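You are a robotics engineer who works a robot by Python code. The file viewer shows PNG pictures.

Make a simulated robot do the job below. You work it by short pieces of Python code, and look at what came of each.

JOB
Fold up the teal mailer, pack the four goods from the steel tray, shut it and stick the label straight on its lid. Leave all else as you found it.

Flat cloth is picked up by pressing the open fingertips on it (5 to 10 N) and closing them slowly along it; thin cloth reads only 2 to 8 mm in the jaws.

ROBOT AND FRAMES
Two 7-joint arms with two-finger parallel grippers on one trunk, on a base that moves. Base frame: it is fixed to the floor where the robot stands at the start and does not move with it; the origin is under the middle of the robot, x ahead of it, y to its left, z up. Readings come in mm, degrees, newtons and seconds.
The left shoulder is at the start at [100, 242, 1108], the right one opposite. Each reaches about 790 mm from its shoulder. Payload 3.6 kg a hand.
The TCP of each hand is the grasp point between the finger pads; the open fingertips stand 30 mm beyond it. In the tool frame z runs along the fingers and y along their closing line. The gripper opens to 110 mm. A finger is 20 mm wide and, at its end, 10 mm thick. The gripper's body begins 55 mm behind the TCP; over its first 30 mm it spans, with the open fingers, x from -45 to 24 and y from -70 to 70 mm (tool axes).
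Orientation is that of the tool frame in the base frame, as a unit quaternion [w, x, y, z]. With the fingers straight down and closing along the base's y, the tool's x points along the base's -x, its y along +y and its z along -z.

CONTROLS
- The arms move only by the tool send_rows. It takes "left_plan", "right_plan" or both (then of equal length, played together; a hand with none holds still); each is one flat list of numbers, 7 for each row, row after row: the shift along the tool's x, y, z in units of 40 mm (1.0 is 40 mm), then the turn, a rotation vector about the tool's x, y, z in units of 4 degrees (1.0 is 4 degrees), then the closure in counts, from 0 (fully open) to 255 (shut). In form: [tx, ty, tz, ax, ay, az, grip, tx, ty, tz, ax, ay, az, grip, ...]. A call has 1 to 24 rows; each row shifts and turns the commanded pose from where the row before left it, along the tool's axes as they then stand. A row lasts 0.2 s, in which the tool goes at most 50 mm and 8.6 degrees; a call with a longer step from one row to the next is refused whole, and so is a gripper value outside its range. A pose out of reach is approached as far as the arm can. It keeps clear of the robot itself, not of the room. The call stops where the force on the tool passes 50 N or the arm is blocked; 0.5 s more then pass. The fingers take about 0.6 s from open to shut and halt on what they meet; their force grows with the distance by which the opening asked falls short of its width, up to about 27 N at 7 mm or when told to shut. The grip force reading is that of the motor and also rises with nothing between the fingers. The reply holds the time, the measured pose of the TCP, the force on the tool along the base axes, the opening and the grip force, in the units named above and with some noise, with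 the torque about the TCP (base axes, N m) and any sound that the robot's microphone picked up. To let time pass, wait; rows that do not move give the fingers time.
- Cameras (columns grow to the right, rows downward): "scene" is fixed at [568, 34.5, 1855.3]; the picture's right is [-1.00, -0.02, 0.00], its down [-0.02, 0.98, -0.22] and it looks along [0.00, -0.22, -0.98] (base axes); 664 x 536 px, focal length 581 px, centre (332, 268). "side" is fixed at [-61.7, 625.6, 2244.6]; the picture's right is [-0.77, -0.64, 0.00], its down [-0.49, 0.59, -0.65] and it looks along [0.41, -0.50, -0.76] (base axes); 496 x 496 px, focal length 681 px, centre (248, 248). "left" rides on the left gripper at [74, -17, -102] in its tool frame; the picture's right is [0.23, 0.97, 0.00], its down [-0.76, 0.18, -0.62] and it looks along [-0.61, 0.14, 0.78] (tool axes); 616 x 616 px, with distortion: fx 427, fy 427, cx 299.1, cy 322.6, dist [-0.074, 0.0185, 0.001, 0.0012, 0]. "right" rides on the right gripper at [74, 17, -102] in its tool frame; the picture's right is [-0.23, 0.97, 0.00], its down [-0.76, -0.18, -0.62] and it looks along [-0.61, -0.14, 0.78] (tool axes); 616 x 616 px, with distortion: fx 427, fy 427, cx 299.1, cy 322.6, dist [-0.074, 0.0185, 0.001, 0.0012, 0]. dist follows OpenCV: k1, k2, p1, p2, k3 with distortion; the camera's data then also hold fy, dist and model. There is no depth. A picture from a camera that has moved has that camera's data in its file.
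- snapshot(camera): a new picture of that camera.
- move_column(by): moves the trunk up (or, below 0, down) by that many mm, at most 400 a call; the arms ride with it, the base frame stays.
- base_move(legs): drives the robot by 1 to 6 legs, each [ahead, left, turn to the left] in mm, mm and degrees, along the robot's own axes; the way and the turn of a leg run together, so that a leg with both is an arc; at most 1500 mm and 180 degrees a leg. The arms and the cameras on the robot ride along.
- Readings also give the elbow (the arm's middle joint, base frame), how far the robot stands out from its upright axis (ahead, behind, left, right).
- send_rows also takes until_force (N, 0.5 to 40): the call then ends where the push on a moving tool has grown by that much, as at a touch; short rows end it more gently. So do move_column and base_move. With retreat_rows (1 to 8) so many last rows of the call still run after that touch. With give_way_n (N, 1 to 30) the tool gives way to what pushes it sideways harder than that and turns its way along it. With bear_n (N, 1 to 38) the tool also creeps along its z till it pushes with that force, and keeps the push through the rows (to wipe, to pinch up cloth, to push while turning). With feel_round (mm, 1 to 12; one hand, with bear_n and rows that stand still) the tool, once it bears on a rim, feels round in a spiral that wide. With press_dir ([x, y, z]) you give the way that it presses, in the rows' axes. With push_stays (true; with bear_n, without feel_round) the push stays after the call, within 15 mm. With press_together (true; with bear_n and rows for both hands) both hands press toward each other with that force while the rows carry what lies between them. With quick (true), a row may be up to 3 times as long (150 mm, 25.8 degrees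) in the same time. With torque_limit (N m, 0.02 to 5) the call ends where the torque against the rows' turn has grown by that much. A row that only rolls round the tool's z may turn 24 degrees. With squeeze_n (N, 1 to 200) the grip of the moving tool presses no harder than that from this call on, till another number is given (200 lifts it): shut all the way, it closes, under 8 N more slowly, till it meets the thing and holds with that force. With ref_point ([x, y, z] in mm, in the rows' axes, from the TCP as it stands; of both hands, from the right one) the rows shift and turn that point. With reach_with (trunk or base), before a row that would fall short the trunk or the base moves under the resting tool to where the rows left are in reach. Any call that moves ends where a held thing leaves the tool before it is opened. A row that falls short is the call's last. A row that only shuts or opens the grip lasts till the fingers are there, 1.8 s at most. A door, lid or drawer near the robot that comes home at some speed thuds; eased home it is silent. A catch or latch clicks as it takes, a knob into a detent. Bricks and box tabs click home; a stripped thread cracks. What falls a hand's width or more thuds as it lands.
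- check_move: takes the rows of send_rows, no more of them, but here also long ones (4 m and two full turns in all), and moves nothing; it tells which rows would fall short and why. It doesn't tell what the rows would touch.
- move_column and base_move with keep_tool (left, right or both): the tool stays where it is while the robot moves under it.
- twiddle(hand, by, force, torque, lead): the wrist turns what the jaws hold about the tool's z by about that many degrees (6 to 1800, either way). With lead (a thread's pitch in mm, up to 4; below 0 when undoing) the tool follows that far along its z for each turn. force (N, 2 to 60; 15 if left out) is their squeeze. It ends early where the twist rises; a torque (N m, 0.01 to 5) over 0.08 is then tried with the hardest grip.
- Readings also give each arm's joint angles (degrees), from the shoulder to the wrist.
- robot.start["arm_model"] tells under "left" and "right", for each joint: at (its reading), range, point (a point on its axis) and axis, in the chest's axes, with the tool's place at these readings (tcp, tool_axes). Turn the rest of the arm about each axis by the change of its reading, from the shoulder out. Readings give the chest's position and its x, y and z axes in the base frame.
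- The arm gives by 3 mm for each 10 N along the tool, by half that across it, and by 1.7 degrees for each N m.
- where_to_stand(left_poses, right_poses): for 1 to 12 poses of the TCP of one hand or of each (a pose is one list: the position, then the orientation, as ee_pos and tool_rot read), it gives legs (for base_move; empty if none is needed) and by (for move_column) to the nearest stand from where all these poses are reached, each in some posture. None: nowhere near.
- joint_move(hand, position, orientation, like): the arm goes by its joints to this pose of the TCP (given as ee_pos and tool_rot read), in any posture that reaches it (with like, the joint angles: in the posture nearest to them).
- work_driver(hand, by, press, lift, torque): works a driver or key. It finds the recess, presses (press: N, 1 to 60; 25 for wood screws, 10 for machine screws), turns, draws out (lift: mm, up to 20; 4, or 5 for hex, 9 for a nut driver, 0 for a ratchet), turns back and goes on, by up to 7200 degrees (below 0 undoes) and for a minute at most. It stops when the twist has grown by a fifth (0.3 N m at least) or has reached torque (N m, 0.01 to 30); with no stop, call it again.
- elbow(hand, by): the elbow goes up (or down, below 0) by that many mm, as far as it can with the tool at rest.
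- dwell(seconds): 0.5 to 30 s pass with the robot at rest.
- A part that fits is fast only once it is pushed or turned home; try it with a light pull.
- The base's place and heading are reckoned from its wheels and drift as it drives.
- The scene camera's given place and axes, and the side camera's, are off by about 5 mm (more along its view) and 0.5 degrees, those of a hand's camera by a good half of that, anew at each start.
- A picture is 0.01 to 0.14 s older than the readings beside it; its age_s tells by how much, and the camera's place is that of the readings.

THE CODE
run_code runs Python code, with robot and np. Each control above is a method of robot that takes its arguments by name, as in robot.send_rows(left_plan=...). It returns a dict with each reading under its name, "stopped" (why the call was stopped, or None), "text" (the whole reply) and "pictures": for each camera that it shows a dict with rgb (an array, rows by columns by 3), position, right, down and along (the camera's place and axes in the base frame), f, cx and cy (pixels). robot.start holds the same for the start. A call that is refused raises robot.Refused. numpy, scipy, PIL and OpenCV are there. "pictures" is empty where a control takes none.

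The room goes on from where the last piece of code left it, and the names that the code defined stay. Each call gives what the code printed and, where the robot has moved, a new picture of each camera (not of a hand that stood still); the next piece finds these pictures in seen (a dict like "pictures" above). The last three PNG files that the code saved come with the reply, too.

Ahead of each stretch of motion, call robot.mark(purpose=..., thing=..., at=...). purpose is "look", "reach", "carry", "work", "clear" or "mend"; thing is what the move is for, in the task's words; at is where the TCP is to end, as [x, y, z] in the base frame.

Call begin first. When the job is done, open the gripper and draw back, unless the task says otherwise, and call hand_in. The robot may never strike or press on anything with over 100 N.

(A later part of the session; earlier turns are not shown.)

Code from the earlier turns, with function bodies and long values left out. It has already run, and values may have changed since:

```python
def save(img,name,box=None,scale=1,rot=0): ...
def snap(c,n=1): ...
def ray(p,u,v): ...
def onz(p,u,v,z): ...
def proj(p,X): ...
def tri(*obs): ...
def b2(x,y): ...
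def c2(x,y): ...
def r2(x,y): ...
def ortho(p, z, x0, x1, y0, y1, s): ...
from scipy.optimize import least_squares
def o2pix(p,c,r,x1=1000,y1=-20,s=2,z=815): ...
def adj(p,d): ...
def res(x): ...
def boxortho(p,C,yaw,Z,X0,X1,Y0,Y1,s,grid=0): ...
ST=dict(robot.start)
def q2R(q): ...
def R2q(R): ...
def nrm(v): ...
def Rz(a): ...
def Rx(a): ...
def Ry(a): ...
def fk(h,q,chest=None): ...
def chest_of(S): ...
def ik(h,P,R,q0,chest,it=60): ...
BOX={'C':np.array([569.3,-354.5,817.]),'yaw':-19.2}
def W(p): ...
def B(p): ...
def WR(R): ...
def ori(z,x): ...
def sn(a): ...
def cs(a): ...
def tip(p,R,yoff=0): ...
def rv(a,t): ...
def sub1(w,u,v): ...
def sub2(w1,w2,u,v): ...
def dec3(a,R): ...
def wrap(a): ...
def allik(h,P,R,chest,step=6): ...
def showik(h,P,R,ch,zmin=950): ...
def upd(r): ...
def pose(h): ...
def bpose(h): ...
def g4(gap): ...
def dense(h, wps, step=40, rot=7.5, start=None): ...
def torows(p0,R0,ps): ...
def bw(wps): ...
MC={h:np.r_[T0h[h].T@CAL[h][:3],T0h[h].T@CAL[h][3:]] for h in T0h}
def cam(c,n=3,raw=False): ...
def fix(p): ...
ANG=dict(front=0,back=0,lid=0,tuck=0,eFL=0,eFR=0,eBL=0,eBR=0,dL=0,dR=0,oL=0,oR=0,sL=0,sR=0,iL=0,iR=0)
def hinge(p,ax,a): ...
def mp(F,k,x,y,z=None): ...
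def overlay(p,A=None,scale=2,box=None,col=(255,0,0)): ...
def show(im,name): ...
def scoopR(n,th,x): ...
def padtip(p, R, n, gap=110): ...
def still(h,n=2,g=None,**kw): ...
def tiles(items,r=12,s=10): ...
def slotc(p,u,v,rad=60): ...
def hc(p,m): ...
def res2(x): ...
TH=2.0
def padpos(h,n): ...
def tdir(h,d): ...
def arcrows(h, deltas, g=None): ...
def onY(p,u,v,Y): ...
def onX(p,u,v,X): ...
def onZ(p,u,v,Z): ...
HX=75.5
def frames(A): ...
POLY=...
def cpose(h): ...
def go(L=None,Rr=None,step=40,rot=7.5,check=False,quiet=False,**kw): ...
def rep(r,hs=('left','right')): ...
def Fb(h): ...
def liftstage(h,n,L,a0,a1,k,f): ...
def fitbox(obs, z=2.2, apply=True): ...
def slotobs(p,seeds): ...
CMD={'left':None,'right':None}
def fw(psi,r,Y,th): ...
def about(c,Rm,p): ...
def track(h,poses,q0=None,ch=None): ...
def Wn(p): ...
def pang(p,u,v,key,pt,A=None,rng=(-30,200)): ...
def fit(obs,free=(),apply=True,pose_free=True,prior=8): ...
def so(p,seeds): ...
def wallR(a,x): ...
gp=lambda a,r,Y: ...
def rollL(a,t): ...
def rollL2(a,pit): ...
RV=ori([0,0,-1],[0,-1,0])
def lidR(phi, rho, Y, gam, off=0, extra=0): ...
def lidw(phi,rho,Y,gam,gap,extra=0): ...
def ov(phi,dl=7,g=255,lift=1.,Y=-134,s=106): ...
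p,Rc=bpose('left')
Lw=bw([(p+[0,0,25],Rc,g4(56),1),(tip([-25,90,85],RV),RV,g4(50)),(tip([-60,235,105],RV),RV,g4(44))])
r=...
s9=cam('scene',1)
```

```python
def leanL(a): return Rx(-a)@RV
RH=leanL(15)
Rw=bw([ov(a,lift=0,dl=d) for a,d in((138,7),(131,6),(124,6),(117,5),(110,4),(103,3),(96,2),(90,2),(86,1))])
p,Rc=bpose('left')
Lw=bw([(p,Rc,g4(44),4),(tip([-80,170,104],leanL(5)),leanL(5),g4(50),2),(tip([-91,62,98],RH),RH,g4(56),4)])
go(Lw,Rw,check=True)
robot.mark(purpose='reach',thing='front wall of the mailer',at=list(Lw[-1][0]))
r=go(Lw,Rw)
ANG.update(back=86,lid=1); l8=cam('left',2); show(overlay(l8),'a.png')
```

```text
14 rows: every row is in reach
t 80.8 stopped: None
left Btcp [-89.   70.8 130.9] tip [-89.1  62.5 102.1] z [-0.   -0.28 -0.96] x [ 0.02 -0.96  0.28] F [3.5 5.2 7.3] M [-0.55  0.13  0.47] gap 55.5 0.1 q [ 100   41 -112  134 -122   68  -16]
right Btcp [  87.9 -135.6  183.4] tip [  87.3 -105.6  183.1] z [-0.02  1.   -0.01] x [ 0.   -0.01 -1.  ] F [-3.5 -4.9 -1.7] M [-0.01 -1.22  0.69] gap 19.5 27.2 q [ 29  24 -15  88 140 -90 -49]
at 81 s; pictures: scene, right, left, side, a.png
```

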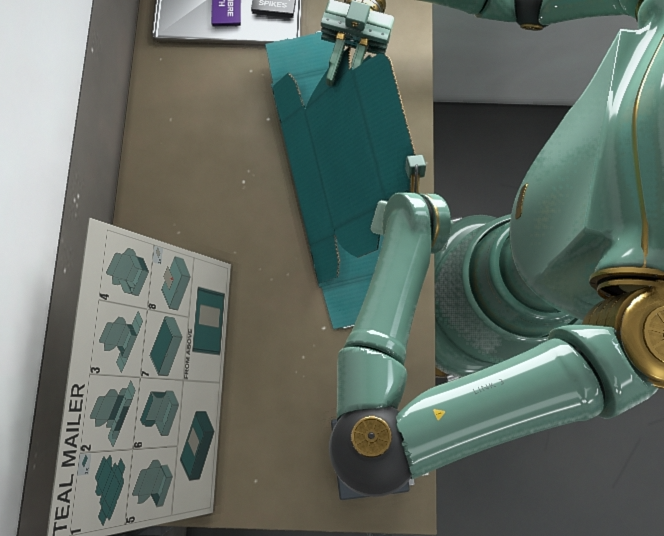

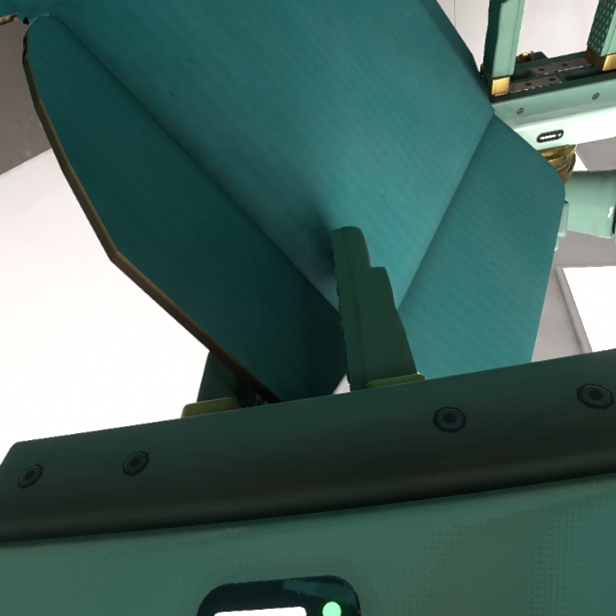

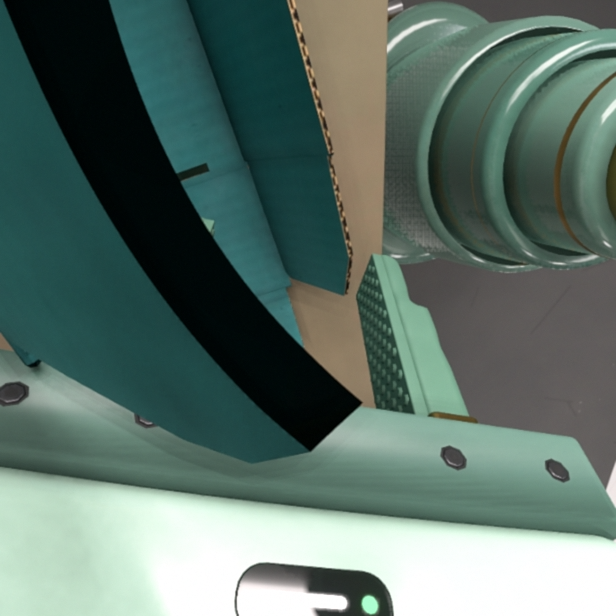

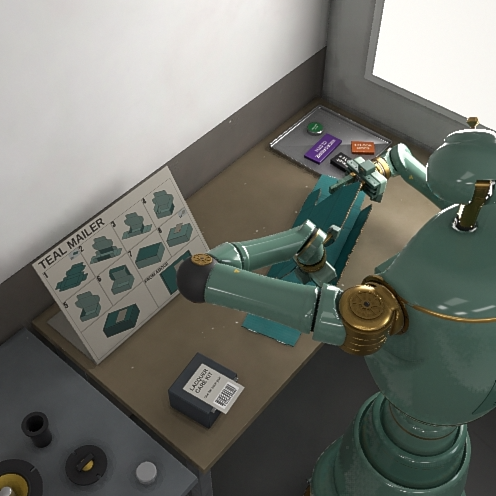

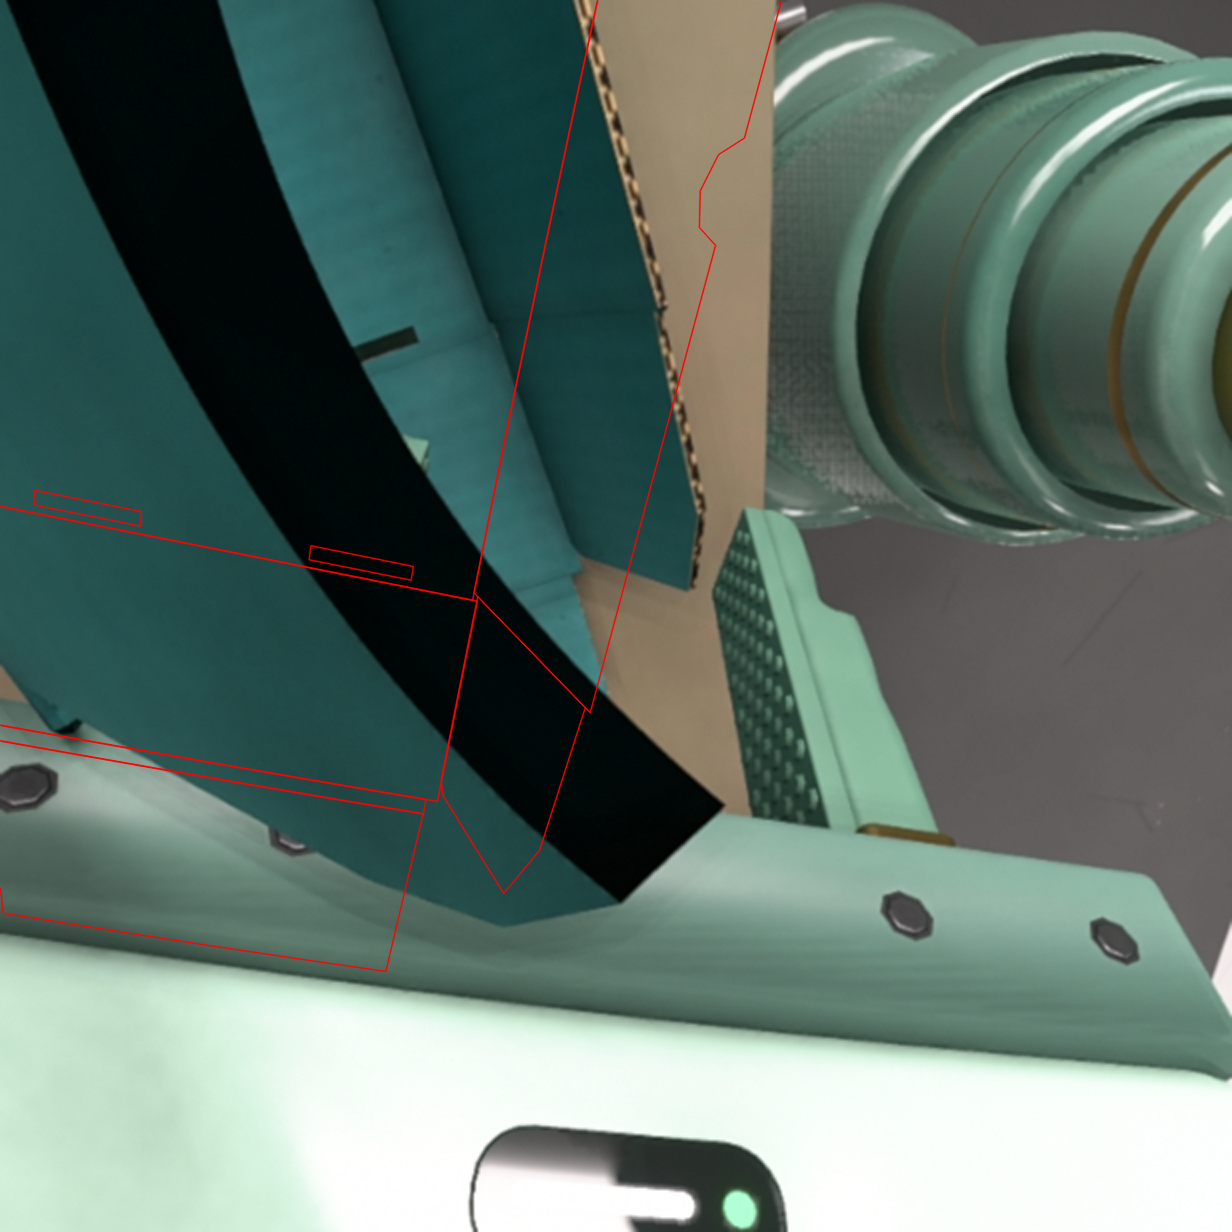

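```python
s9=cam('scene',4); d9=cam('side',4); r9=cam('right',2); l9=cam('left',2)
save(s9['rgb'],'a.png',(230,0,470,350),4); save(d9['rgb'],'b.png',(220,130,420,360),6)
r=upd(robot.dwell(seconds=0.5)); rep(r)
```

```text
t 81.3 stopped: None
left Btcp [-89.   70.8 130.8] tip [-89.   62.5 102. ] z [ 0.   -0.28 -0.96] x [ 0.02 -0.96  0.28] F [3.6 5.5 8.3] M [-0.56  0.02  0.48] gap 55.5 0.0 q [ 100   41 -112  134 -122   68  -16]
right Btcp [  87.9 -135.7  183.3] tip [  87.3 -105.7  183. ] z [-0.02  1.   -0.01] x [ 0.   -0.01 -1.  ] F [-2.4 -4.1 -2. ] M [ 0.03 -1.18  0.69] gap 19.5 27.1 q [ 29  24 -15  88 140 -90 -49]
at 81 s; pictures: scene, right, side, a.png, b.png
```

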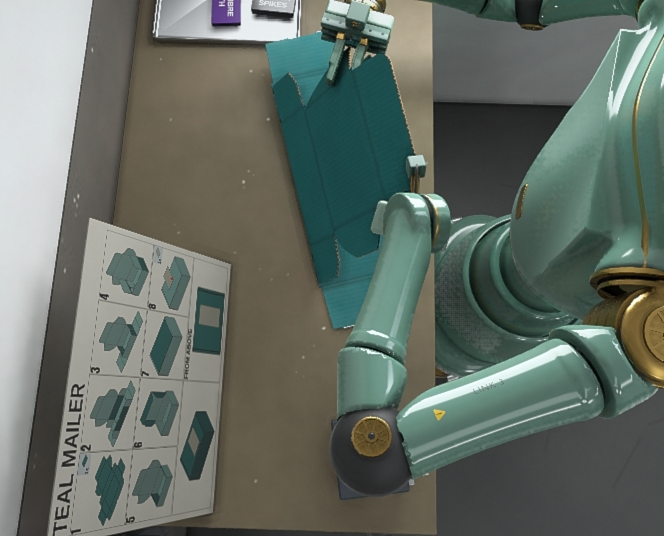

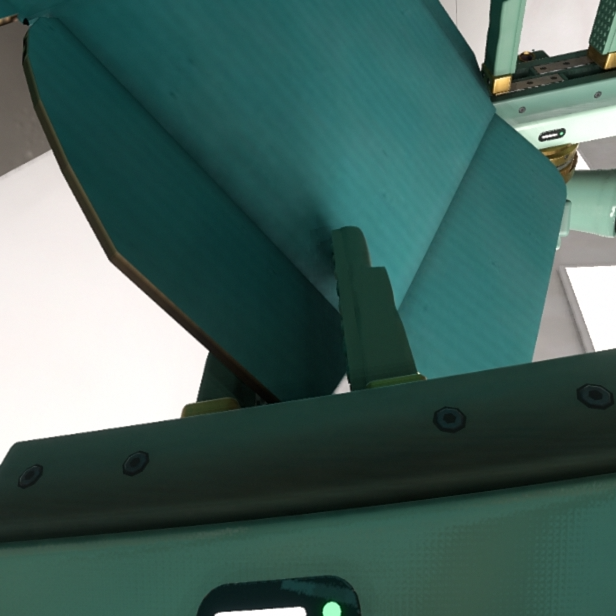

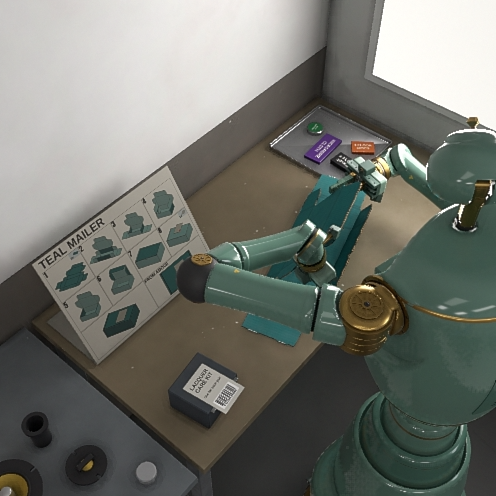

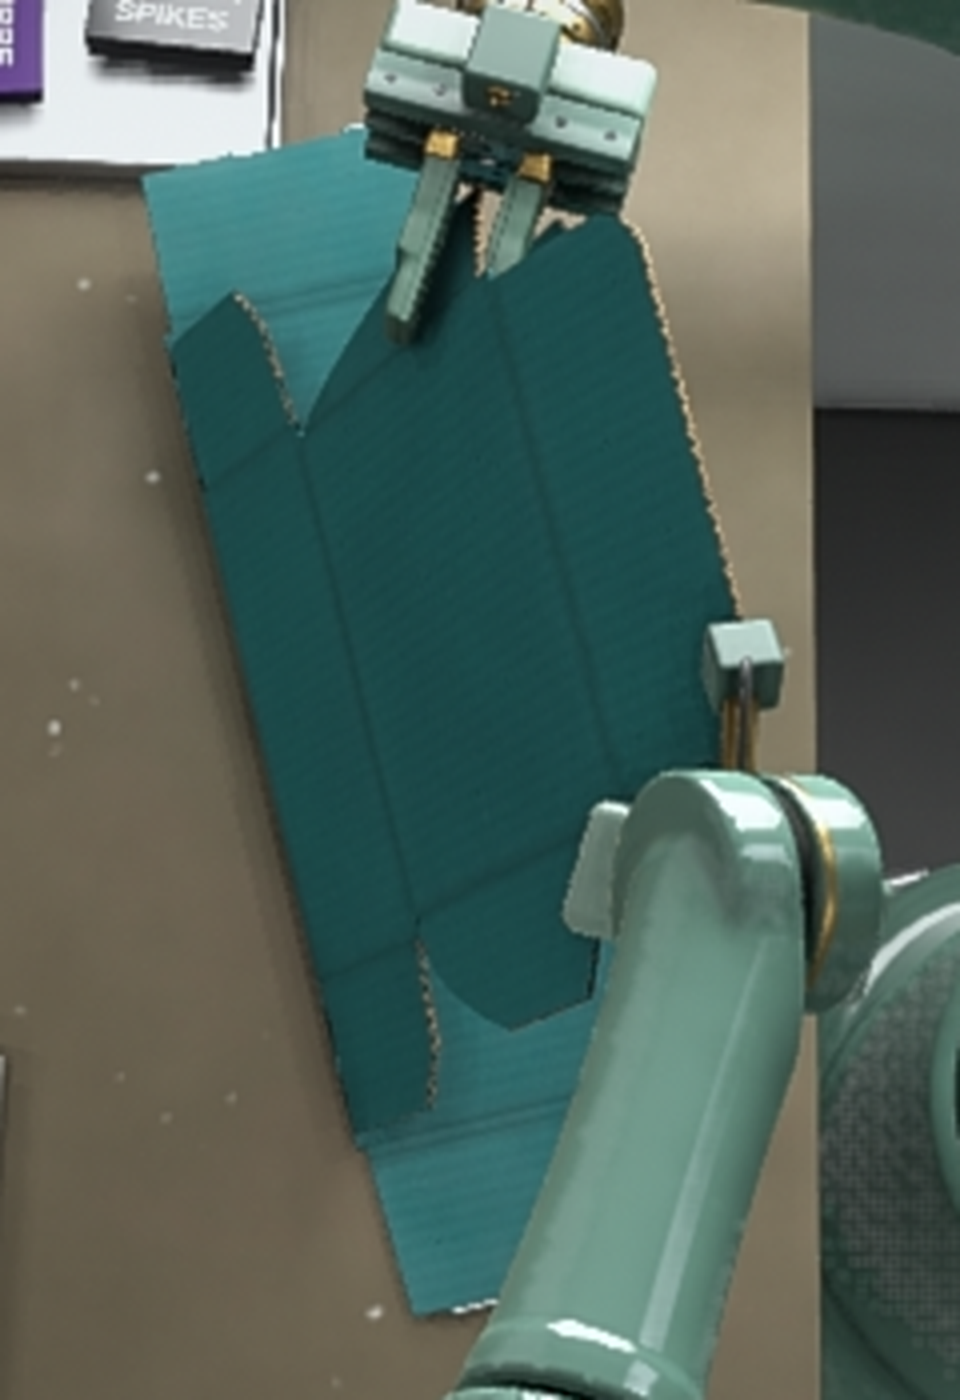

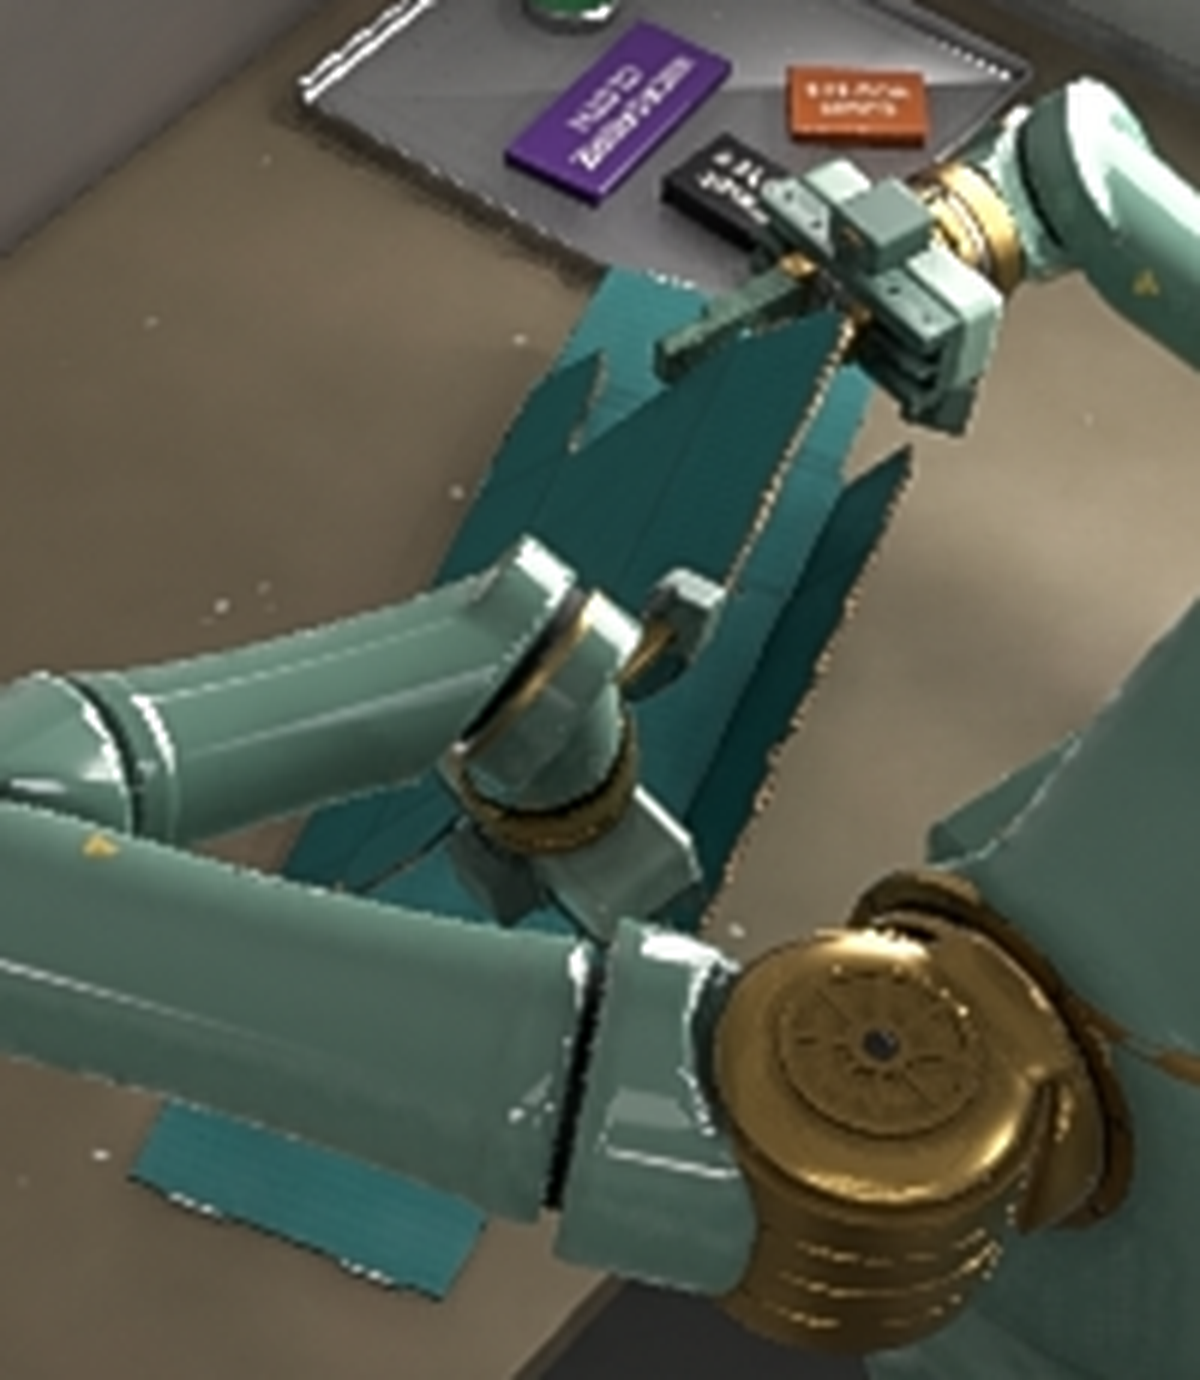

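```python
def fit6(obs,free,x0):
    def rs(x):
        A=dict(ANG,**{k:x[6+i] for i,k in enumerate(free)}); F=frames(A); r=[]; Rm=Rz(x[3])@Ry(x[4])@Rx(x[5])
        for o in obs:
            p,u,v,k=o[:4]; r+=list((proj(p,x[:3]+Rm@mp(F,k,*o[4:]))[0]-[u,v])/(4 if p['name'] in MC else 1.))
        return np.r_[r,(x[6:]-[ANG[k] for k in free])/40]
    f=least_squares(rs,np.r_[x0,[ANG[k] for k in free]]); x=f.x
    print(x[:6].round(1),{k:round(float(x[6+i]),1) for i,k in enumerate(free)},'res',f.fun[:-len(free)].round(1)); return x
ANG.update(back=115,lid=5,dR=-10,tuck=0)
obs=[(s9,266,43.5,'iR',70,-274),(s9,333,328.3,'iL',70,274),(s9,305.3,108.3,'lid',149.5,-111),(s9,333.8,229,'lid',149.5,111),(s9,352,69.5,'lid',299,-109.5),(s9,357.8,256.8,'dL',216,175),(s9,377,248.8,'dL',270,175),
(d9,241.3,324.5,'iL',70,274),(d9,292.8,345.7,'iL',-70,274),(d9,321.5,173.7,'iR',70,-274),(d9,371.5,204,'eFR',-132,-187.7),
(l9,207,168,'base',-55.6,113.6),(l9,290,287,'oL',-77,194.3),(l9,345,294,'eFL',-132,187.7),(l9,330,154,'front',-150,117),
(r9,494,115,'lid',299,109.5),(r9,112,254,'dR',216,-175),(r9,28,18,'lid',149.5,-109.5),(r9,400,310,'lid',299,-109.5),(r9,563,180,'tuck',364,100)]
fr=['back','lid','tuck','dR','dL','front','oR','oL']
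x=fit6(obs,fr,[560,-370,830,14,0,0])
Rm=Rz(x[3])@Ry(x[4])@Rx(x[5]); A_=dict(ANG,**{k:x[6+i] for i,k in enumerate(fr)}); F_=frames(A_)
for k,pt in[('base',(75,-119)),('base',(-75,-119)),('base',(75,119)),('base',(-75,119)),('iR',(70,-274)),('iR',(-70,-274)),('iL',(70,274)),('iL',(-70,274)),('tuck',(369,88)),('tuck',(352,104)),('lid',(299,109)),('dL',(270,175)),('dR',(255,-134)),('dR',(270,-175))]:
    w=x[:3]+Rm@mp(F_,k,*pt); print(k,pt,w.round(0),'inL',((w-pose('left')[0])@pose('left')[1]).round(0),'inR',((w-pose('right')[0])@pose('right')[1]).round(0))
```

```text
[ 567.1 -372.1  839.3   14.5    1.3   -6.9] {'back': 125.4, 'lid': -0.4, 'tuck': 6.0, 'dR': 29.0, 'dL': -14.2, 'front': 55.9, 'oR': 1.7, 'oL': 5.5} res [ 0.9 -0.  -0.  -1.  -1.2  1.3 -1.1  1.6  2.4 -0.  -1.   1.   0.7  1.1  0.1  0.8  0.1 -0.6  0.7 -0.2  0.  -0.1 -1.2 -0.4 -1.   0.1 -0.6 -0.3  0.2 -0.1  1.5
 -3.5 -1.3 -1.   4.4 -1.9 -3.6  9.  -0.5 -0.8]
base (75, -119) [ 670. -467.  854.] inL [ 128. -274.  138.] inR [ 150. -101.   51.]
base (-75, -119) [ 524. -505.  857.] inL [ 200. -144.  156.] inR [147.  29. -24.]
base (75, 119) [ 610. -239.  825.] inL [ -77. -156.  109.] inR [177.  18. 256.]
base (-75, 119) [ 465. -276.  829.] inL [ -4. -26. 127.] inR [174. 147. 181.]
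iR (70, -274) [ 704. -617.  877.] inL [ 264. -346.  153.] inR [ 128. -174.  -84.]
iR (-70, -274) [ 568. -652.  880.] inL [ 332. -225.  169.] inR [ 126.  -52. -154.]
iL (70, 274) [566. -90. 822.] inL [-205.  -75.   76.] inR [179.  99. 387.]
iL (-70, 274) [ 431. -125.  825.] inL [-137.   47.   93.] inR [177. 221. 317.]
tuck (369, 88) [ 448. -283. 1067.] inL [ 72. -10. -99.] inR [-64. 162. 167.]
tuck (352, 104) [ 454. -267. 1052.] inL [ 51. -12. -89.] inR [-49. 160. 185.]
lid (299, 109) [ 487. -258. 1011.] inL [ 24. -42. -55.] inR [ -8. 131. 203.]
dL (270, 175) [ 500. -191.  988.] inL [-48. -37. -52.] inR [ 14. 136. 271.]
dR (255, -134) [ 563. -490.  997.] inL [ 215. -176.   15.] inR [ 8. -4. -1.]
dR (270, -175) [ 548. -530. 1003.] inL [ 258. -172.   21.] inR [  2.  -0. -44.]
at 81 s; pictures: none, as the robot has not moved
```

```python
robot.mark(purpose='mend',thing='lid of the mailer',at=list(W(tip([-100,190,112],leanL(8)))))
r=still('right',4,g=255,squeeze_n=8); rep(r,('left',))
Lw=bw([(tip([-100,85,106],RH),RH,g4(56),3),(tip([-108,130,110],leanL(12)),leanL(12),g4(56),3),(tip([-100,190,112],leanL(8)),leanL(8),g4(56),3)])
go(Lw,check=True)
r=go(Lw); rep(r,('right',))
```

```text
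t 82.2 stopped: None
right Btcp [  89.3 -134.5  182.5] tip [  89.1 -104.5  182.3] z [-0.01  1.   -0.01] x [-0.02 -0.01 -1.  ] F [-0.3 -2.8 -0.1] M [-0.08 -0.61  0.33] gap 22.5 9.7 q [ 29  24 -15  88 140 -89 -48]
t 82.2 stopped: None
left Btcp [-90.3  72.  129.7] tip [-90.3  63.8 100.8] z [ 0.   -0.27 -0.96] x [ 0.01 -0.96  0.27] F [0.  2.7 5.8] M [-0.4  -0.08  0.38] gap 55.5 0.1 q [ 100   41 -112  134 -122   68  -16]
9 rows: every row is in reach
t 83.8 stopped: stopped in row 6 (right hand): the held thing left the tool; the commanded pose is now the measured one
left Btcp [-102.2  108.9  138.1] tip [-102.3  101.8  109. ] z [-0.   -0.24 -0.97] x [ 0.01 -0.97  0.24] F [ 0.5  0.4 -0.4] M [0.01 0.01 0.02] gap 55.8 0.1 q [ 103   48 -115  139 -122   70  -21]
t 83.8 stopped: stopped in row 6 (right hand): the held thing left the tool; the commanded pose is now the measured one
right Btcp [  90.9 -133.5  184.1] tip [  90.8 -103.5  184. ] z [-0.  1. -0.] x [-0.04 -0.   -1.  ] F [-0.8 -0.2  0.3] M [-0.   -0.02 -0.01] gap 10.4 0.5 q [ 29  24 -15  88 140 -88 -47]
at 84 s; pictures: scene, right, left, side
```

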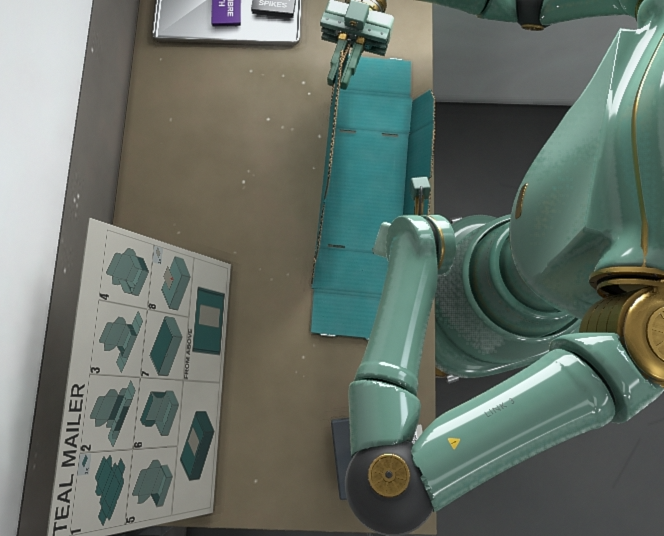

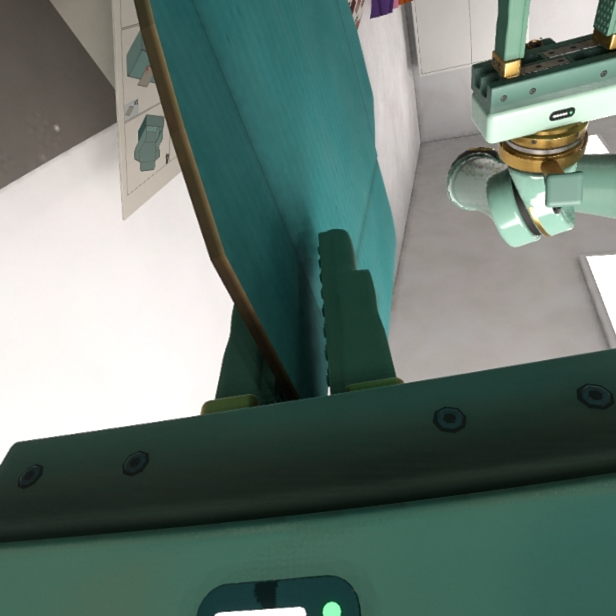

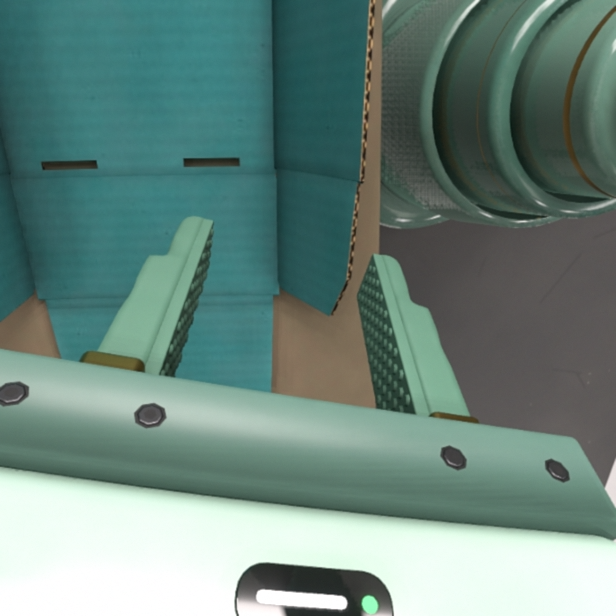

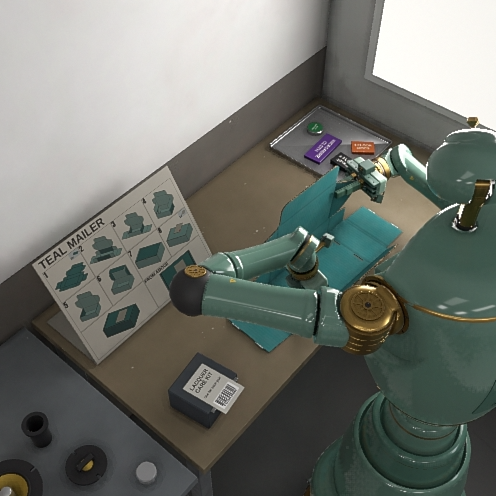

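```python
CMD={'left':None,'right':None}
s9=cam('scene',4); r9=cam('right',2); l9=cam('left',2); d9=cam('side',4)
BOX['C']=np.array([510,-350,821.3]); BOX['yaw']=-3; ANG.update(back=85,lid=0,dR=10,front=62)
fit(so(l9,[(69,164,1,1),(211,162,-1,1)])+[(l9,275,296,'oL',-77,194.3),(l9,332,316,'eFL',-132,187.7),(l9,359,182,'front',-150,117)],['front'],prior=30)
fit([(s9,411,60,'iR',-70,-274),(s9,311,333,'iL',70,274),(s9,348,131,'base',40,-113.6),(s9,390,134,'base',-40,-113.6),(s9,337,245,'base',40,113.6)],apply=False)
fit([(r9,215,262,'dR',216,-175),(r9,375,149,'lid',299,109.5),(r9,325,385,'lid',299,-109.5),(d9,337,168,'tuck',364,-100),(d9,280,208,'tuck',364,100)],['back','lid','dR'],pose_free=False)
show(overlay(l9),'a.png'); show(overlay(s9,scale=3,box=(280,0,490,370)),'b.png'); show(overlay(r9),'c.png'); print(bpose('right'),bpose('left'))
```

```text
fit C [ 510.3 -349.2] yaw -4.10 {'front': 60.8} res [ 0.  -0.3 -0.5  0.3 -0.8 -0.3 -1.4 -1.1  3.  -0.7 -1.3  0.6  1.1  1.2]
fit C [ 514.4 -351.3] yaw -4.03 {} res [-0.4  1.5  0.8 -2.3 -0.   0.3 -0.4  0.9  0.   0.2]
fit C [ 510.3 -349.2] yaw -4.10 {'back': 90.0, 'lid': 2.3, 'dR': 11.9} res [ -0.1  -0.2  -1.4   4.5   1.6 -23.2  -2.   -5.    0.1  -2.7]
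(array([  61.87323242, -133.74664413,  184.1       ]), array([[-0.0366785 , -0.97597907,  0.21475463],
       [ 0.00566991,  0.21469253,  0.97666523],
       [-0.99931103,  0.03704026, -0.00234089]])) (array([-74.17719641, 144.63920467, 138.1       ]), array([[-0.20320956, -0.97756023, -0.05551453],
       [-0.95018728,  0.21056911, -0.22979292],
       [ 0.23632607,  0.00605308, -0.97165495]]))
at 84 s; pictures: a.png, b.png, c.png
```

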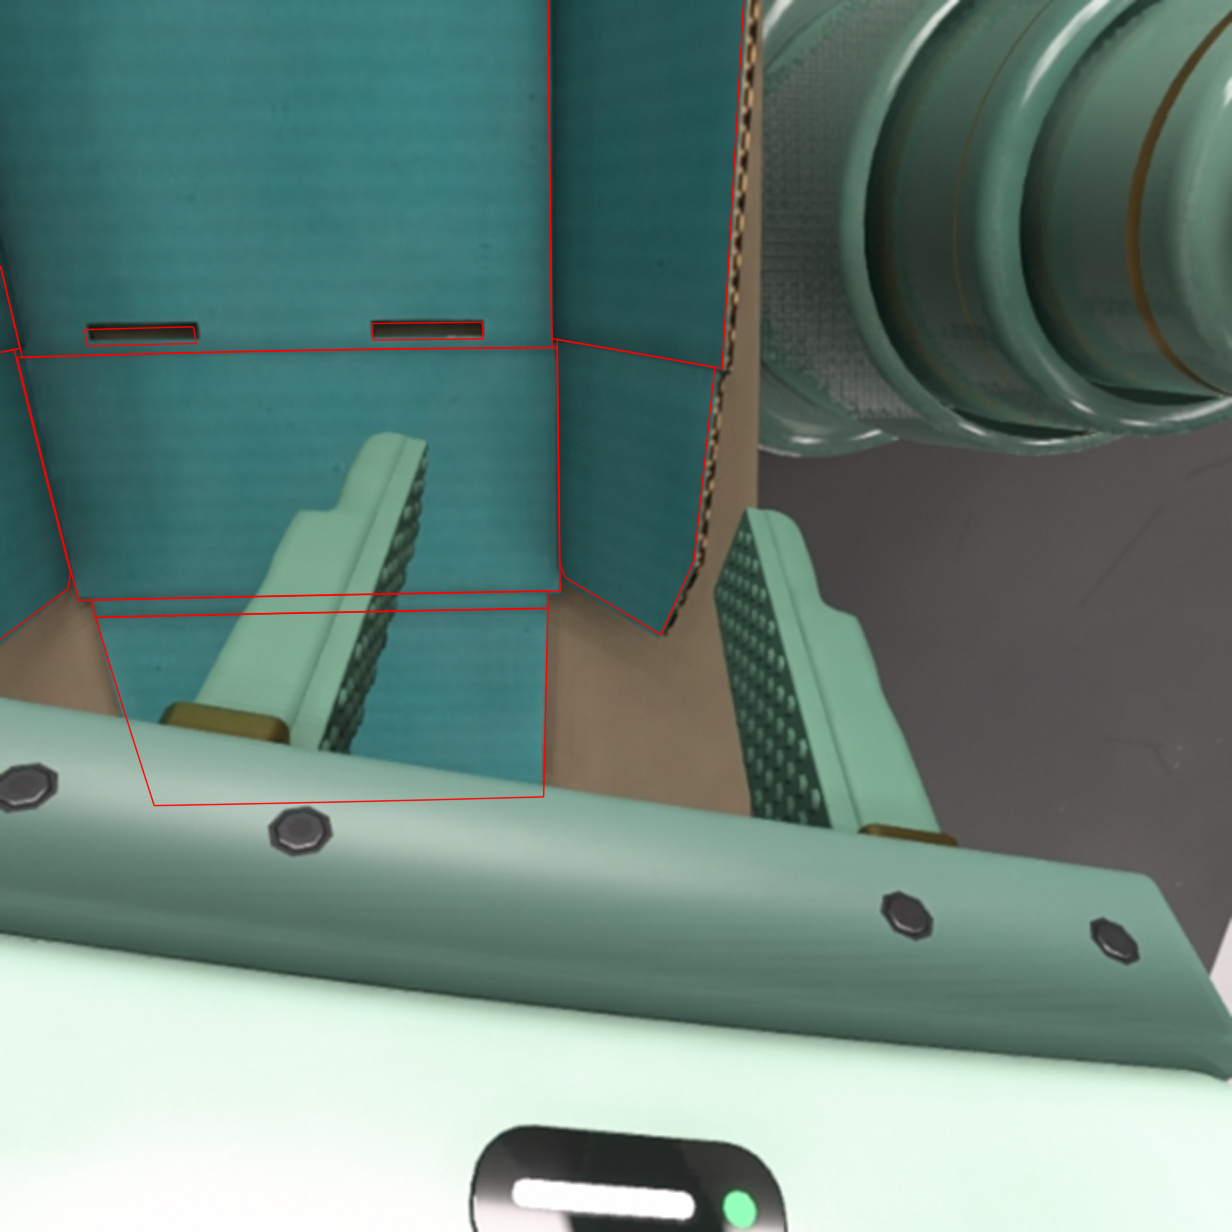

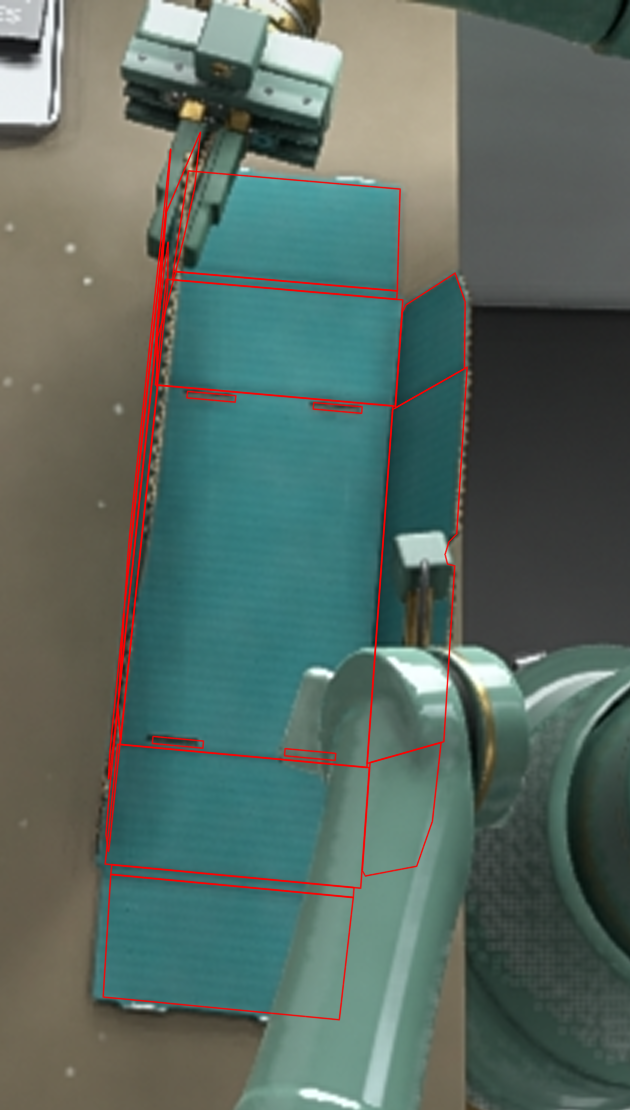

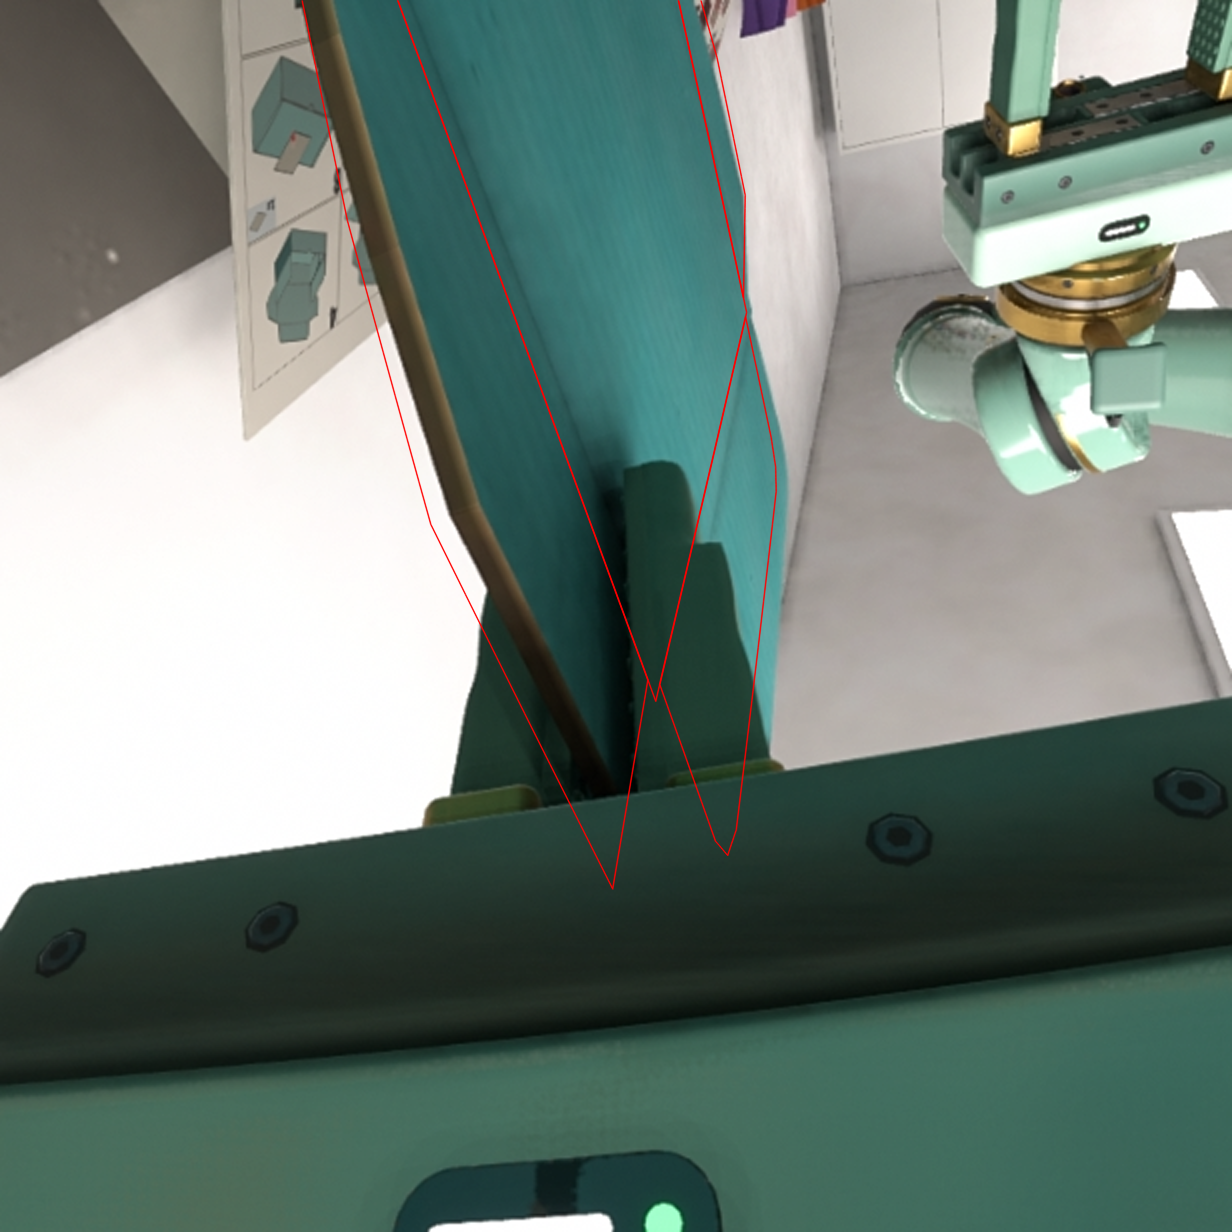

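```python
from matplotlib.path import Path as MPath
def boxpts(x,y,z,d=6):
    g=[np.linspace(a,b,max(2,int((b-a)/d)+1)) for a,b in(x,y,z)]; P=np.stack(np.meshgrid(*g,indexing='ij'),-1)
    m=np.zeros(P.shape[:3],bool); m[[0,-1]]=1; m[:,[0,-1]]=1; m[:,:,[0,-1]]=1; return P[m]
def cyl(r,z0,z1): return np.array([[r*cs(a),r*sn(a),z] for a in range(0,360,12) for z in np.arange(z0,z1+1,8)])
def handpts(h,gap):
    s=-1 if h=='left' else 1; g=gap/2; o={}
    o['f+']=np.vstack([boxpts((-10,10),(g,g+10),(5,30),4),boxpts((-10,10),(g,g+15),(-55,5),5)]); o['f-']=o['f+']*[1,-1,1]
    o['body']=np.vstack([boxpts((-24,24),(-60,60),(-105,-55)),boxpts((-45,-24),(-20,20),(-100,-60)),cyl(39,-150,-105)])
    o['cam']=np.vstack([boxpts((62,100),(s*17-19,s*17+19),(-130,-92)),boxpts((38,70),(-8+s*6,8+s*6),(-140,-115))])
    o['wrist']=np.vstack([cyl(58,-230,-160)])
    return o
def pdist(Pb,Fm,poly):
    Q=(Pb-Fm[:3,3])@Fm[:3,:3]; P2=Q[:,:2]; poly=np.array(poly,float); d=np.full(len(Q),1e9)
    for a,b in zip(poly,np.roll(poly,-1,0)):
        t=np.clip((P2-a)@(b-a)/((b-a)@(b-a)),0,1); d=np.minimum(d,np.linalg.norm(P2-a-t[:,None]*(b-a),axis=1))
    d[MPath(poly).contains_points(P2)]=0; return np.hypot(d,np.maximum(0,np.abs(Q[:,2]-(TH-1.5))-1.5)).min()
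TZ=820.3
def envd(P):
    bx=lambda lo,hi: np.linalg.norm(np.maximum(0,np.maximum(np.array(lo)-P,P-np.array(hi))),axis=1).min()
    sh=np.maximum(0,(760+(P[:,2]-TZ)*0.42-P[:,0])*.92); sh=np.linalg.norm(np.c_[sh,np.maximum(0,-205-P[:,1]),np.maximum(0,P[:,2]-1130)],axis=1).min()
    return {'table':bx([387,-965,TZ-28],[985,240,TZ]),'tray':bx([642,-915,TZ],[932,-653,TZ+18]),'disp':bx([405,15,TZ],[560,155,TZ+85]),'sheet':sh,'wall':(P[:,1].min()+975)}
def clear(h,wps,A=None,thr=12,skip=(),step=40,rot=7.5,other=None,start=None):
    ps=dense(h,wps,step,rot,start=start or cpose(h)); F=frames(A or ANG); best={}
    from scipy.spatial import cKDTree
    if other is not None:
        oh='left' if h=='right' else 'right'; op,oR,og=other if isinstance(other,tuple) else (*pose(oh),ST[oh+'_finger_gap'])
        T=cKDTree(np.vstack(list(handpts(oh,og).values()))@oR.T+op)
    for i,(p,R,g) in enumerate(ps):
        for nm,P in handpts(h,110*(1-g/255)).items():
            Pw=P@R.T+p; Pb=(Pw-BOX['C'])@Rz(BOX['yaw']); D=envd(Pw)
            if other is not None: D['other']=T.query(Pw)[0].min()-15
            for k in POLY:
                if k not in skip: D[k]=pdist(Pb,F[k],POLY[k])
            for k,d in D.items():
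                if d<thr and d<best.get((nm,k),(1e9,))[0]: best[(nm,k)]=(round(float(d),1),i+1)
    print(h,len(ps),'rows; near:',best)
ANG.update(back=91,lid=2,dR=12)
pR,RR=bpose('right')
Rw=bw([(pR,RR,g4(36),1),(pR-RR[:,2]*45+[4,0,0],RR,g4(40),2),(pR-RR[:,2]*90+[4,0,0],RR,g4(44),2)])
Lw=bw([(tip([-96,62,100],RH),RH,g4(56),3),(tip([-96,50,40],RH),RH,g4(50),3)])
clear('right',Rw); clear('left',Lw); go(Lw,Rw,check=True)
```

```text
Traceback (most recent call last):
  File "code56", line 2, in <module>
    from matplotlib.path import Path as MPath
ModuleNotFoundError: No module named 'matplotlib'
at 84 s; pictures: none, as the robot has not moved
```

```python
from scipy.spatial import cKDTree
def boxpts(x,y,z,d=6):
    g=[np.linspace(a,b,max(2,int((b-a)/d)+1)) for a,b in(x,y,z)]; P=np.stack(np.meshgrid(*g,indexing='ij'),-1)
    m=np.zeros(P.shape[:3],bool); m[[0,-1]]=1; m[:,[0,-1]]=1; m[:,:,[0,-1]]=1; return P[m]
def cyl(r,z0,z1): return np.array([[r*cs(a),r*sn(a),z] for a in range(0,360,12) for z in np.arange(z0,z1+1,8)])
def handpts(h,gap):
    s=-1 if h=='left' else 1; g=gap/2; o={}
    o['f+']=np.vstack([boxpts((-10,10),(g,g+10),(5,30),4),boxpts((-10,10),(g,g+15),(-55,5),5)]); o['f-']=o['f+']*[1,-1,1]
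    o['body']=np.vstack([boxpts((-24,24),(-60,60),(-105,-55)),boxpts((-45,-24),(-20,20),(-100,-60)),cyl(39,-150,-105)])
    o['cam']=np.vstack([boxpts((62,100),(s*17-19,s*17+19),(-130,-92)),boxpts((38,70),(-8+s*6,8+s*6),(-140,-115))])
    o['wrist']=np.vstack([cyl(58,-230,-160)])
    return o
def pdist(Pb,Fm,poly):
    Q=(Pb-Fm[:3,3])@Fm[:3,:3]; P2=Q[:,:2]; poly=np.array(poly,float); d=np.full(len(Q),1e9); ins=np.zeros(len(Q),bool)
    for a,b in zip(poly,np.roll(poly,-1,0)):
        t=np.clip((P2-a)@(b-a)/((b-a)@(b-a)),0,1); d=np.minimum(d,np.linalg.norm(P2-a-t[:,None]*(b-a),axis=1))
        if a[1]!=b[1]: ins^=((a[1]>P2[:,1])!=(b[1]>P2[:,1]))&(P2[:,0]<(b[0]-a[0])*(P2[:,1]-a[1])/(b[1]-a[1])+a[0])
    d[ins]=0; return np.hypot(d,np.maximum(0,np.abs(Q[:,2]-(TH-1.5))-1.5)).min()
TZ=820.3
def envd(P):
    bx=lambda lo,hi: np.linalg.norm(np.maximum(0,np.maximum(np.array(lo)-P,P-np.array(hi))),axis=1).min()
    sh=np.maximum(0,(760+(P[:,2]-TZ)*0.42-P[:,0])*.92); sh=np.linalg.norm(np.c_[sh,np.maximum(0,-205-P[:,1]),np.maximum(0,P[:,2]-1130)],axis=1).min()
    return {'table':bx([387,-965,TZ-28],[985,240,TZ]),'tray':bx([642,-915,TZ],[932,-653,TZ+18]),'disp':bx([405,15,TZ],[560,155,TZ+85]),'sheet':sh,'wall':(P[:,1].min()+975)}
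def clear(h,wps,A=None,thr=12,skip=(),step=40,rot=7.5,other=None,start=None):
    ps=dense(h,wps,step,rot,start=start or cpose(h)); F=frames(A or ANG); best={}
    if other is not None:
        oh='left' if h=='right' else 'right'; op,oR,og=other if isinstance(other,tuple) else (*pose(oh),ST[oh+'_finger_gap'])
        T=cKDTree(np.vstack(list(handpts(oh,og).values()))@oR.T+op)
    for i,(p,R,g) in enumerate(ps):
        for nm,P in handpts(h,110*(1-g/255)).items():
            Pw=P@R.T+p; Pb=(Pw-BOX['C'])@Rz(BOX['yaw']); D=envd(Pw)
            if other is not None: D['other']=T.query(Pw)[0].min()-15
            for k in POLY:
                if k not in skip: D[k]=pdist(Pb,F[k],POLY[k])
            for k,d in D.items():
                if d<thr and d<best.get(nm+':'+k,(1e9,))[0]: best[nm+':'+k]=(round(float(d),1),i+1)
    print(h,len(ps),'rows; near:',best)
ANG.update(back=91,lid=2,dR=12)
pR,RR=bpose('right')
Rw=bw([(pR,RR,g4(36),1),(pR-RR[:,2]*45+[4,0,0],RR,g4(40),2),(pR-RR[:,2]*90+[4,0,0],RR,g4(44),2)])
Lw=bw([(tip([-96,62,100],RH),RH,g4(56),3),(tip([-96,50,40],RH),RH,g4(50),3)])
clear('right',Rw); clear('left',Lw); go(Lw,Rw,check=True)
```

```text
right 5 rows; near: {}
left 6 rows; near: {'f+:front': (6.5, 6)}
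6 rows: every row is in reach
at 84 s; pictures: scene, side
```

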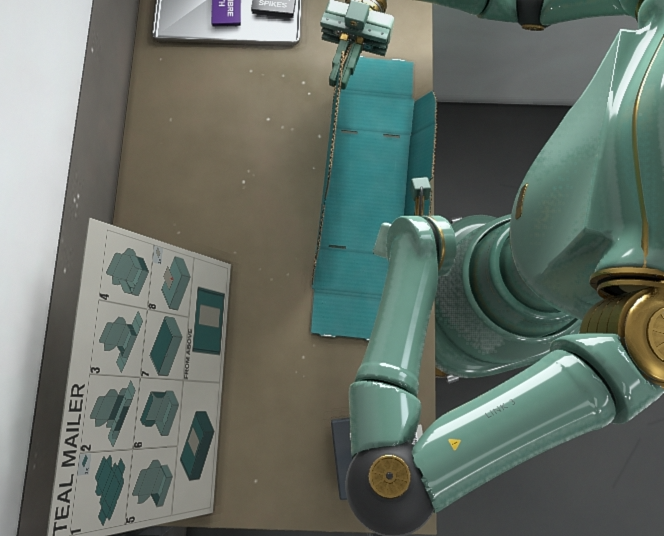

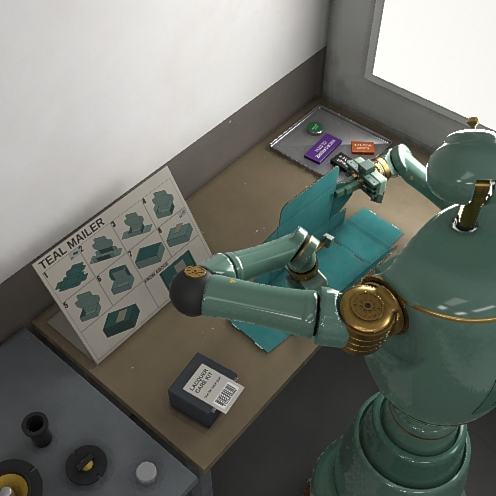

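```python
robot.mark(purpose='reach',thing='front wall of the mailer',at=list(Lw[-1][0]))
r=go(Lw+bw([(tip([-88,50,40],RH),RH,255,3),(tip([-88,50,40],RH),RH,255,1)]),squeeze_n=200)
r=upd(robot.dwell(seconds=.5)); rep(r)
l9=cam('left',1); ANG['front']=90
C_=BOX['C'].copy(); BOX['C']=W([-11,0,0]); show(overlay(l9),'a.png'); BOX['C']=C_
```

```text
t 86.3 stopped: None
left Btcp [-88.   55.2  70.2] tip [-88.   47.2  41.3] z [ 0.   -0.27 -0.96] x [-0.02 -0.96  0.27] F [-1.3 -1.   6.9] M [-0.02 -0.01 -0.51] gap 4.0 27.3 q [  89   28 -114  128 -140   70    6]
t 86.8 stopped: None
left Btcp [-88.   55.2  70.2] tip [-88.   47.2  41.3] z [ 0.   -0.27 -0.96] x [-0.02 -0.96  0.27] F [-1.5 -0.8  6.4] M [-0.06 -0.04 -0.54] gap 4.0 27.4 q [  89   28 -114  128 -140   70    6]
right Btcp [  60.  -132.8  184. ] tip [  66.3 -103.4  184. ] z [0.21 0.98 0.  ] x [-0.04  0.01 -1.  ] F [-0.5  2.3 -0.2] M [-0.04  0.14  0.06] gap 3.4 7.7 q [ 29  24 -15  88 140 -88 -48]
at 87 s; pictures: scene, right, left, side, a.png
```

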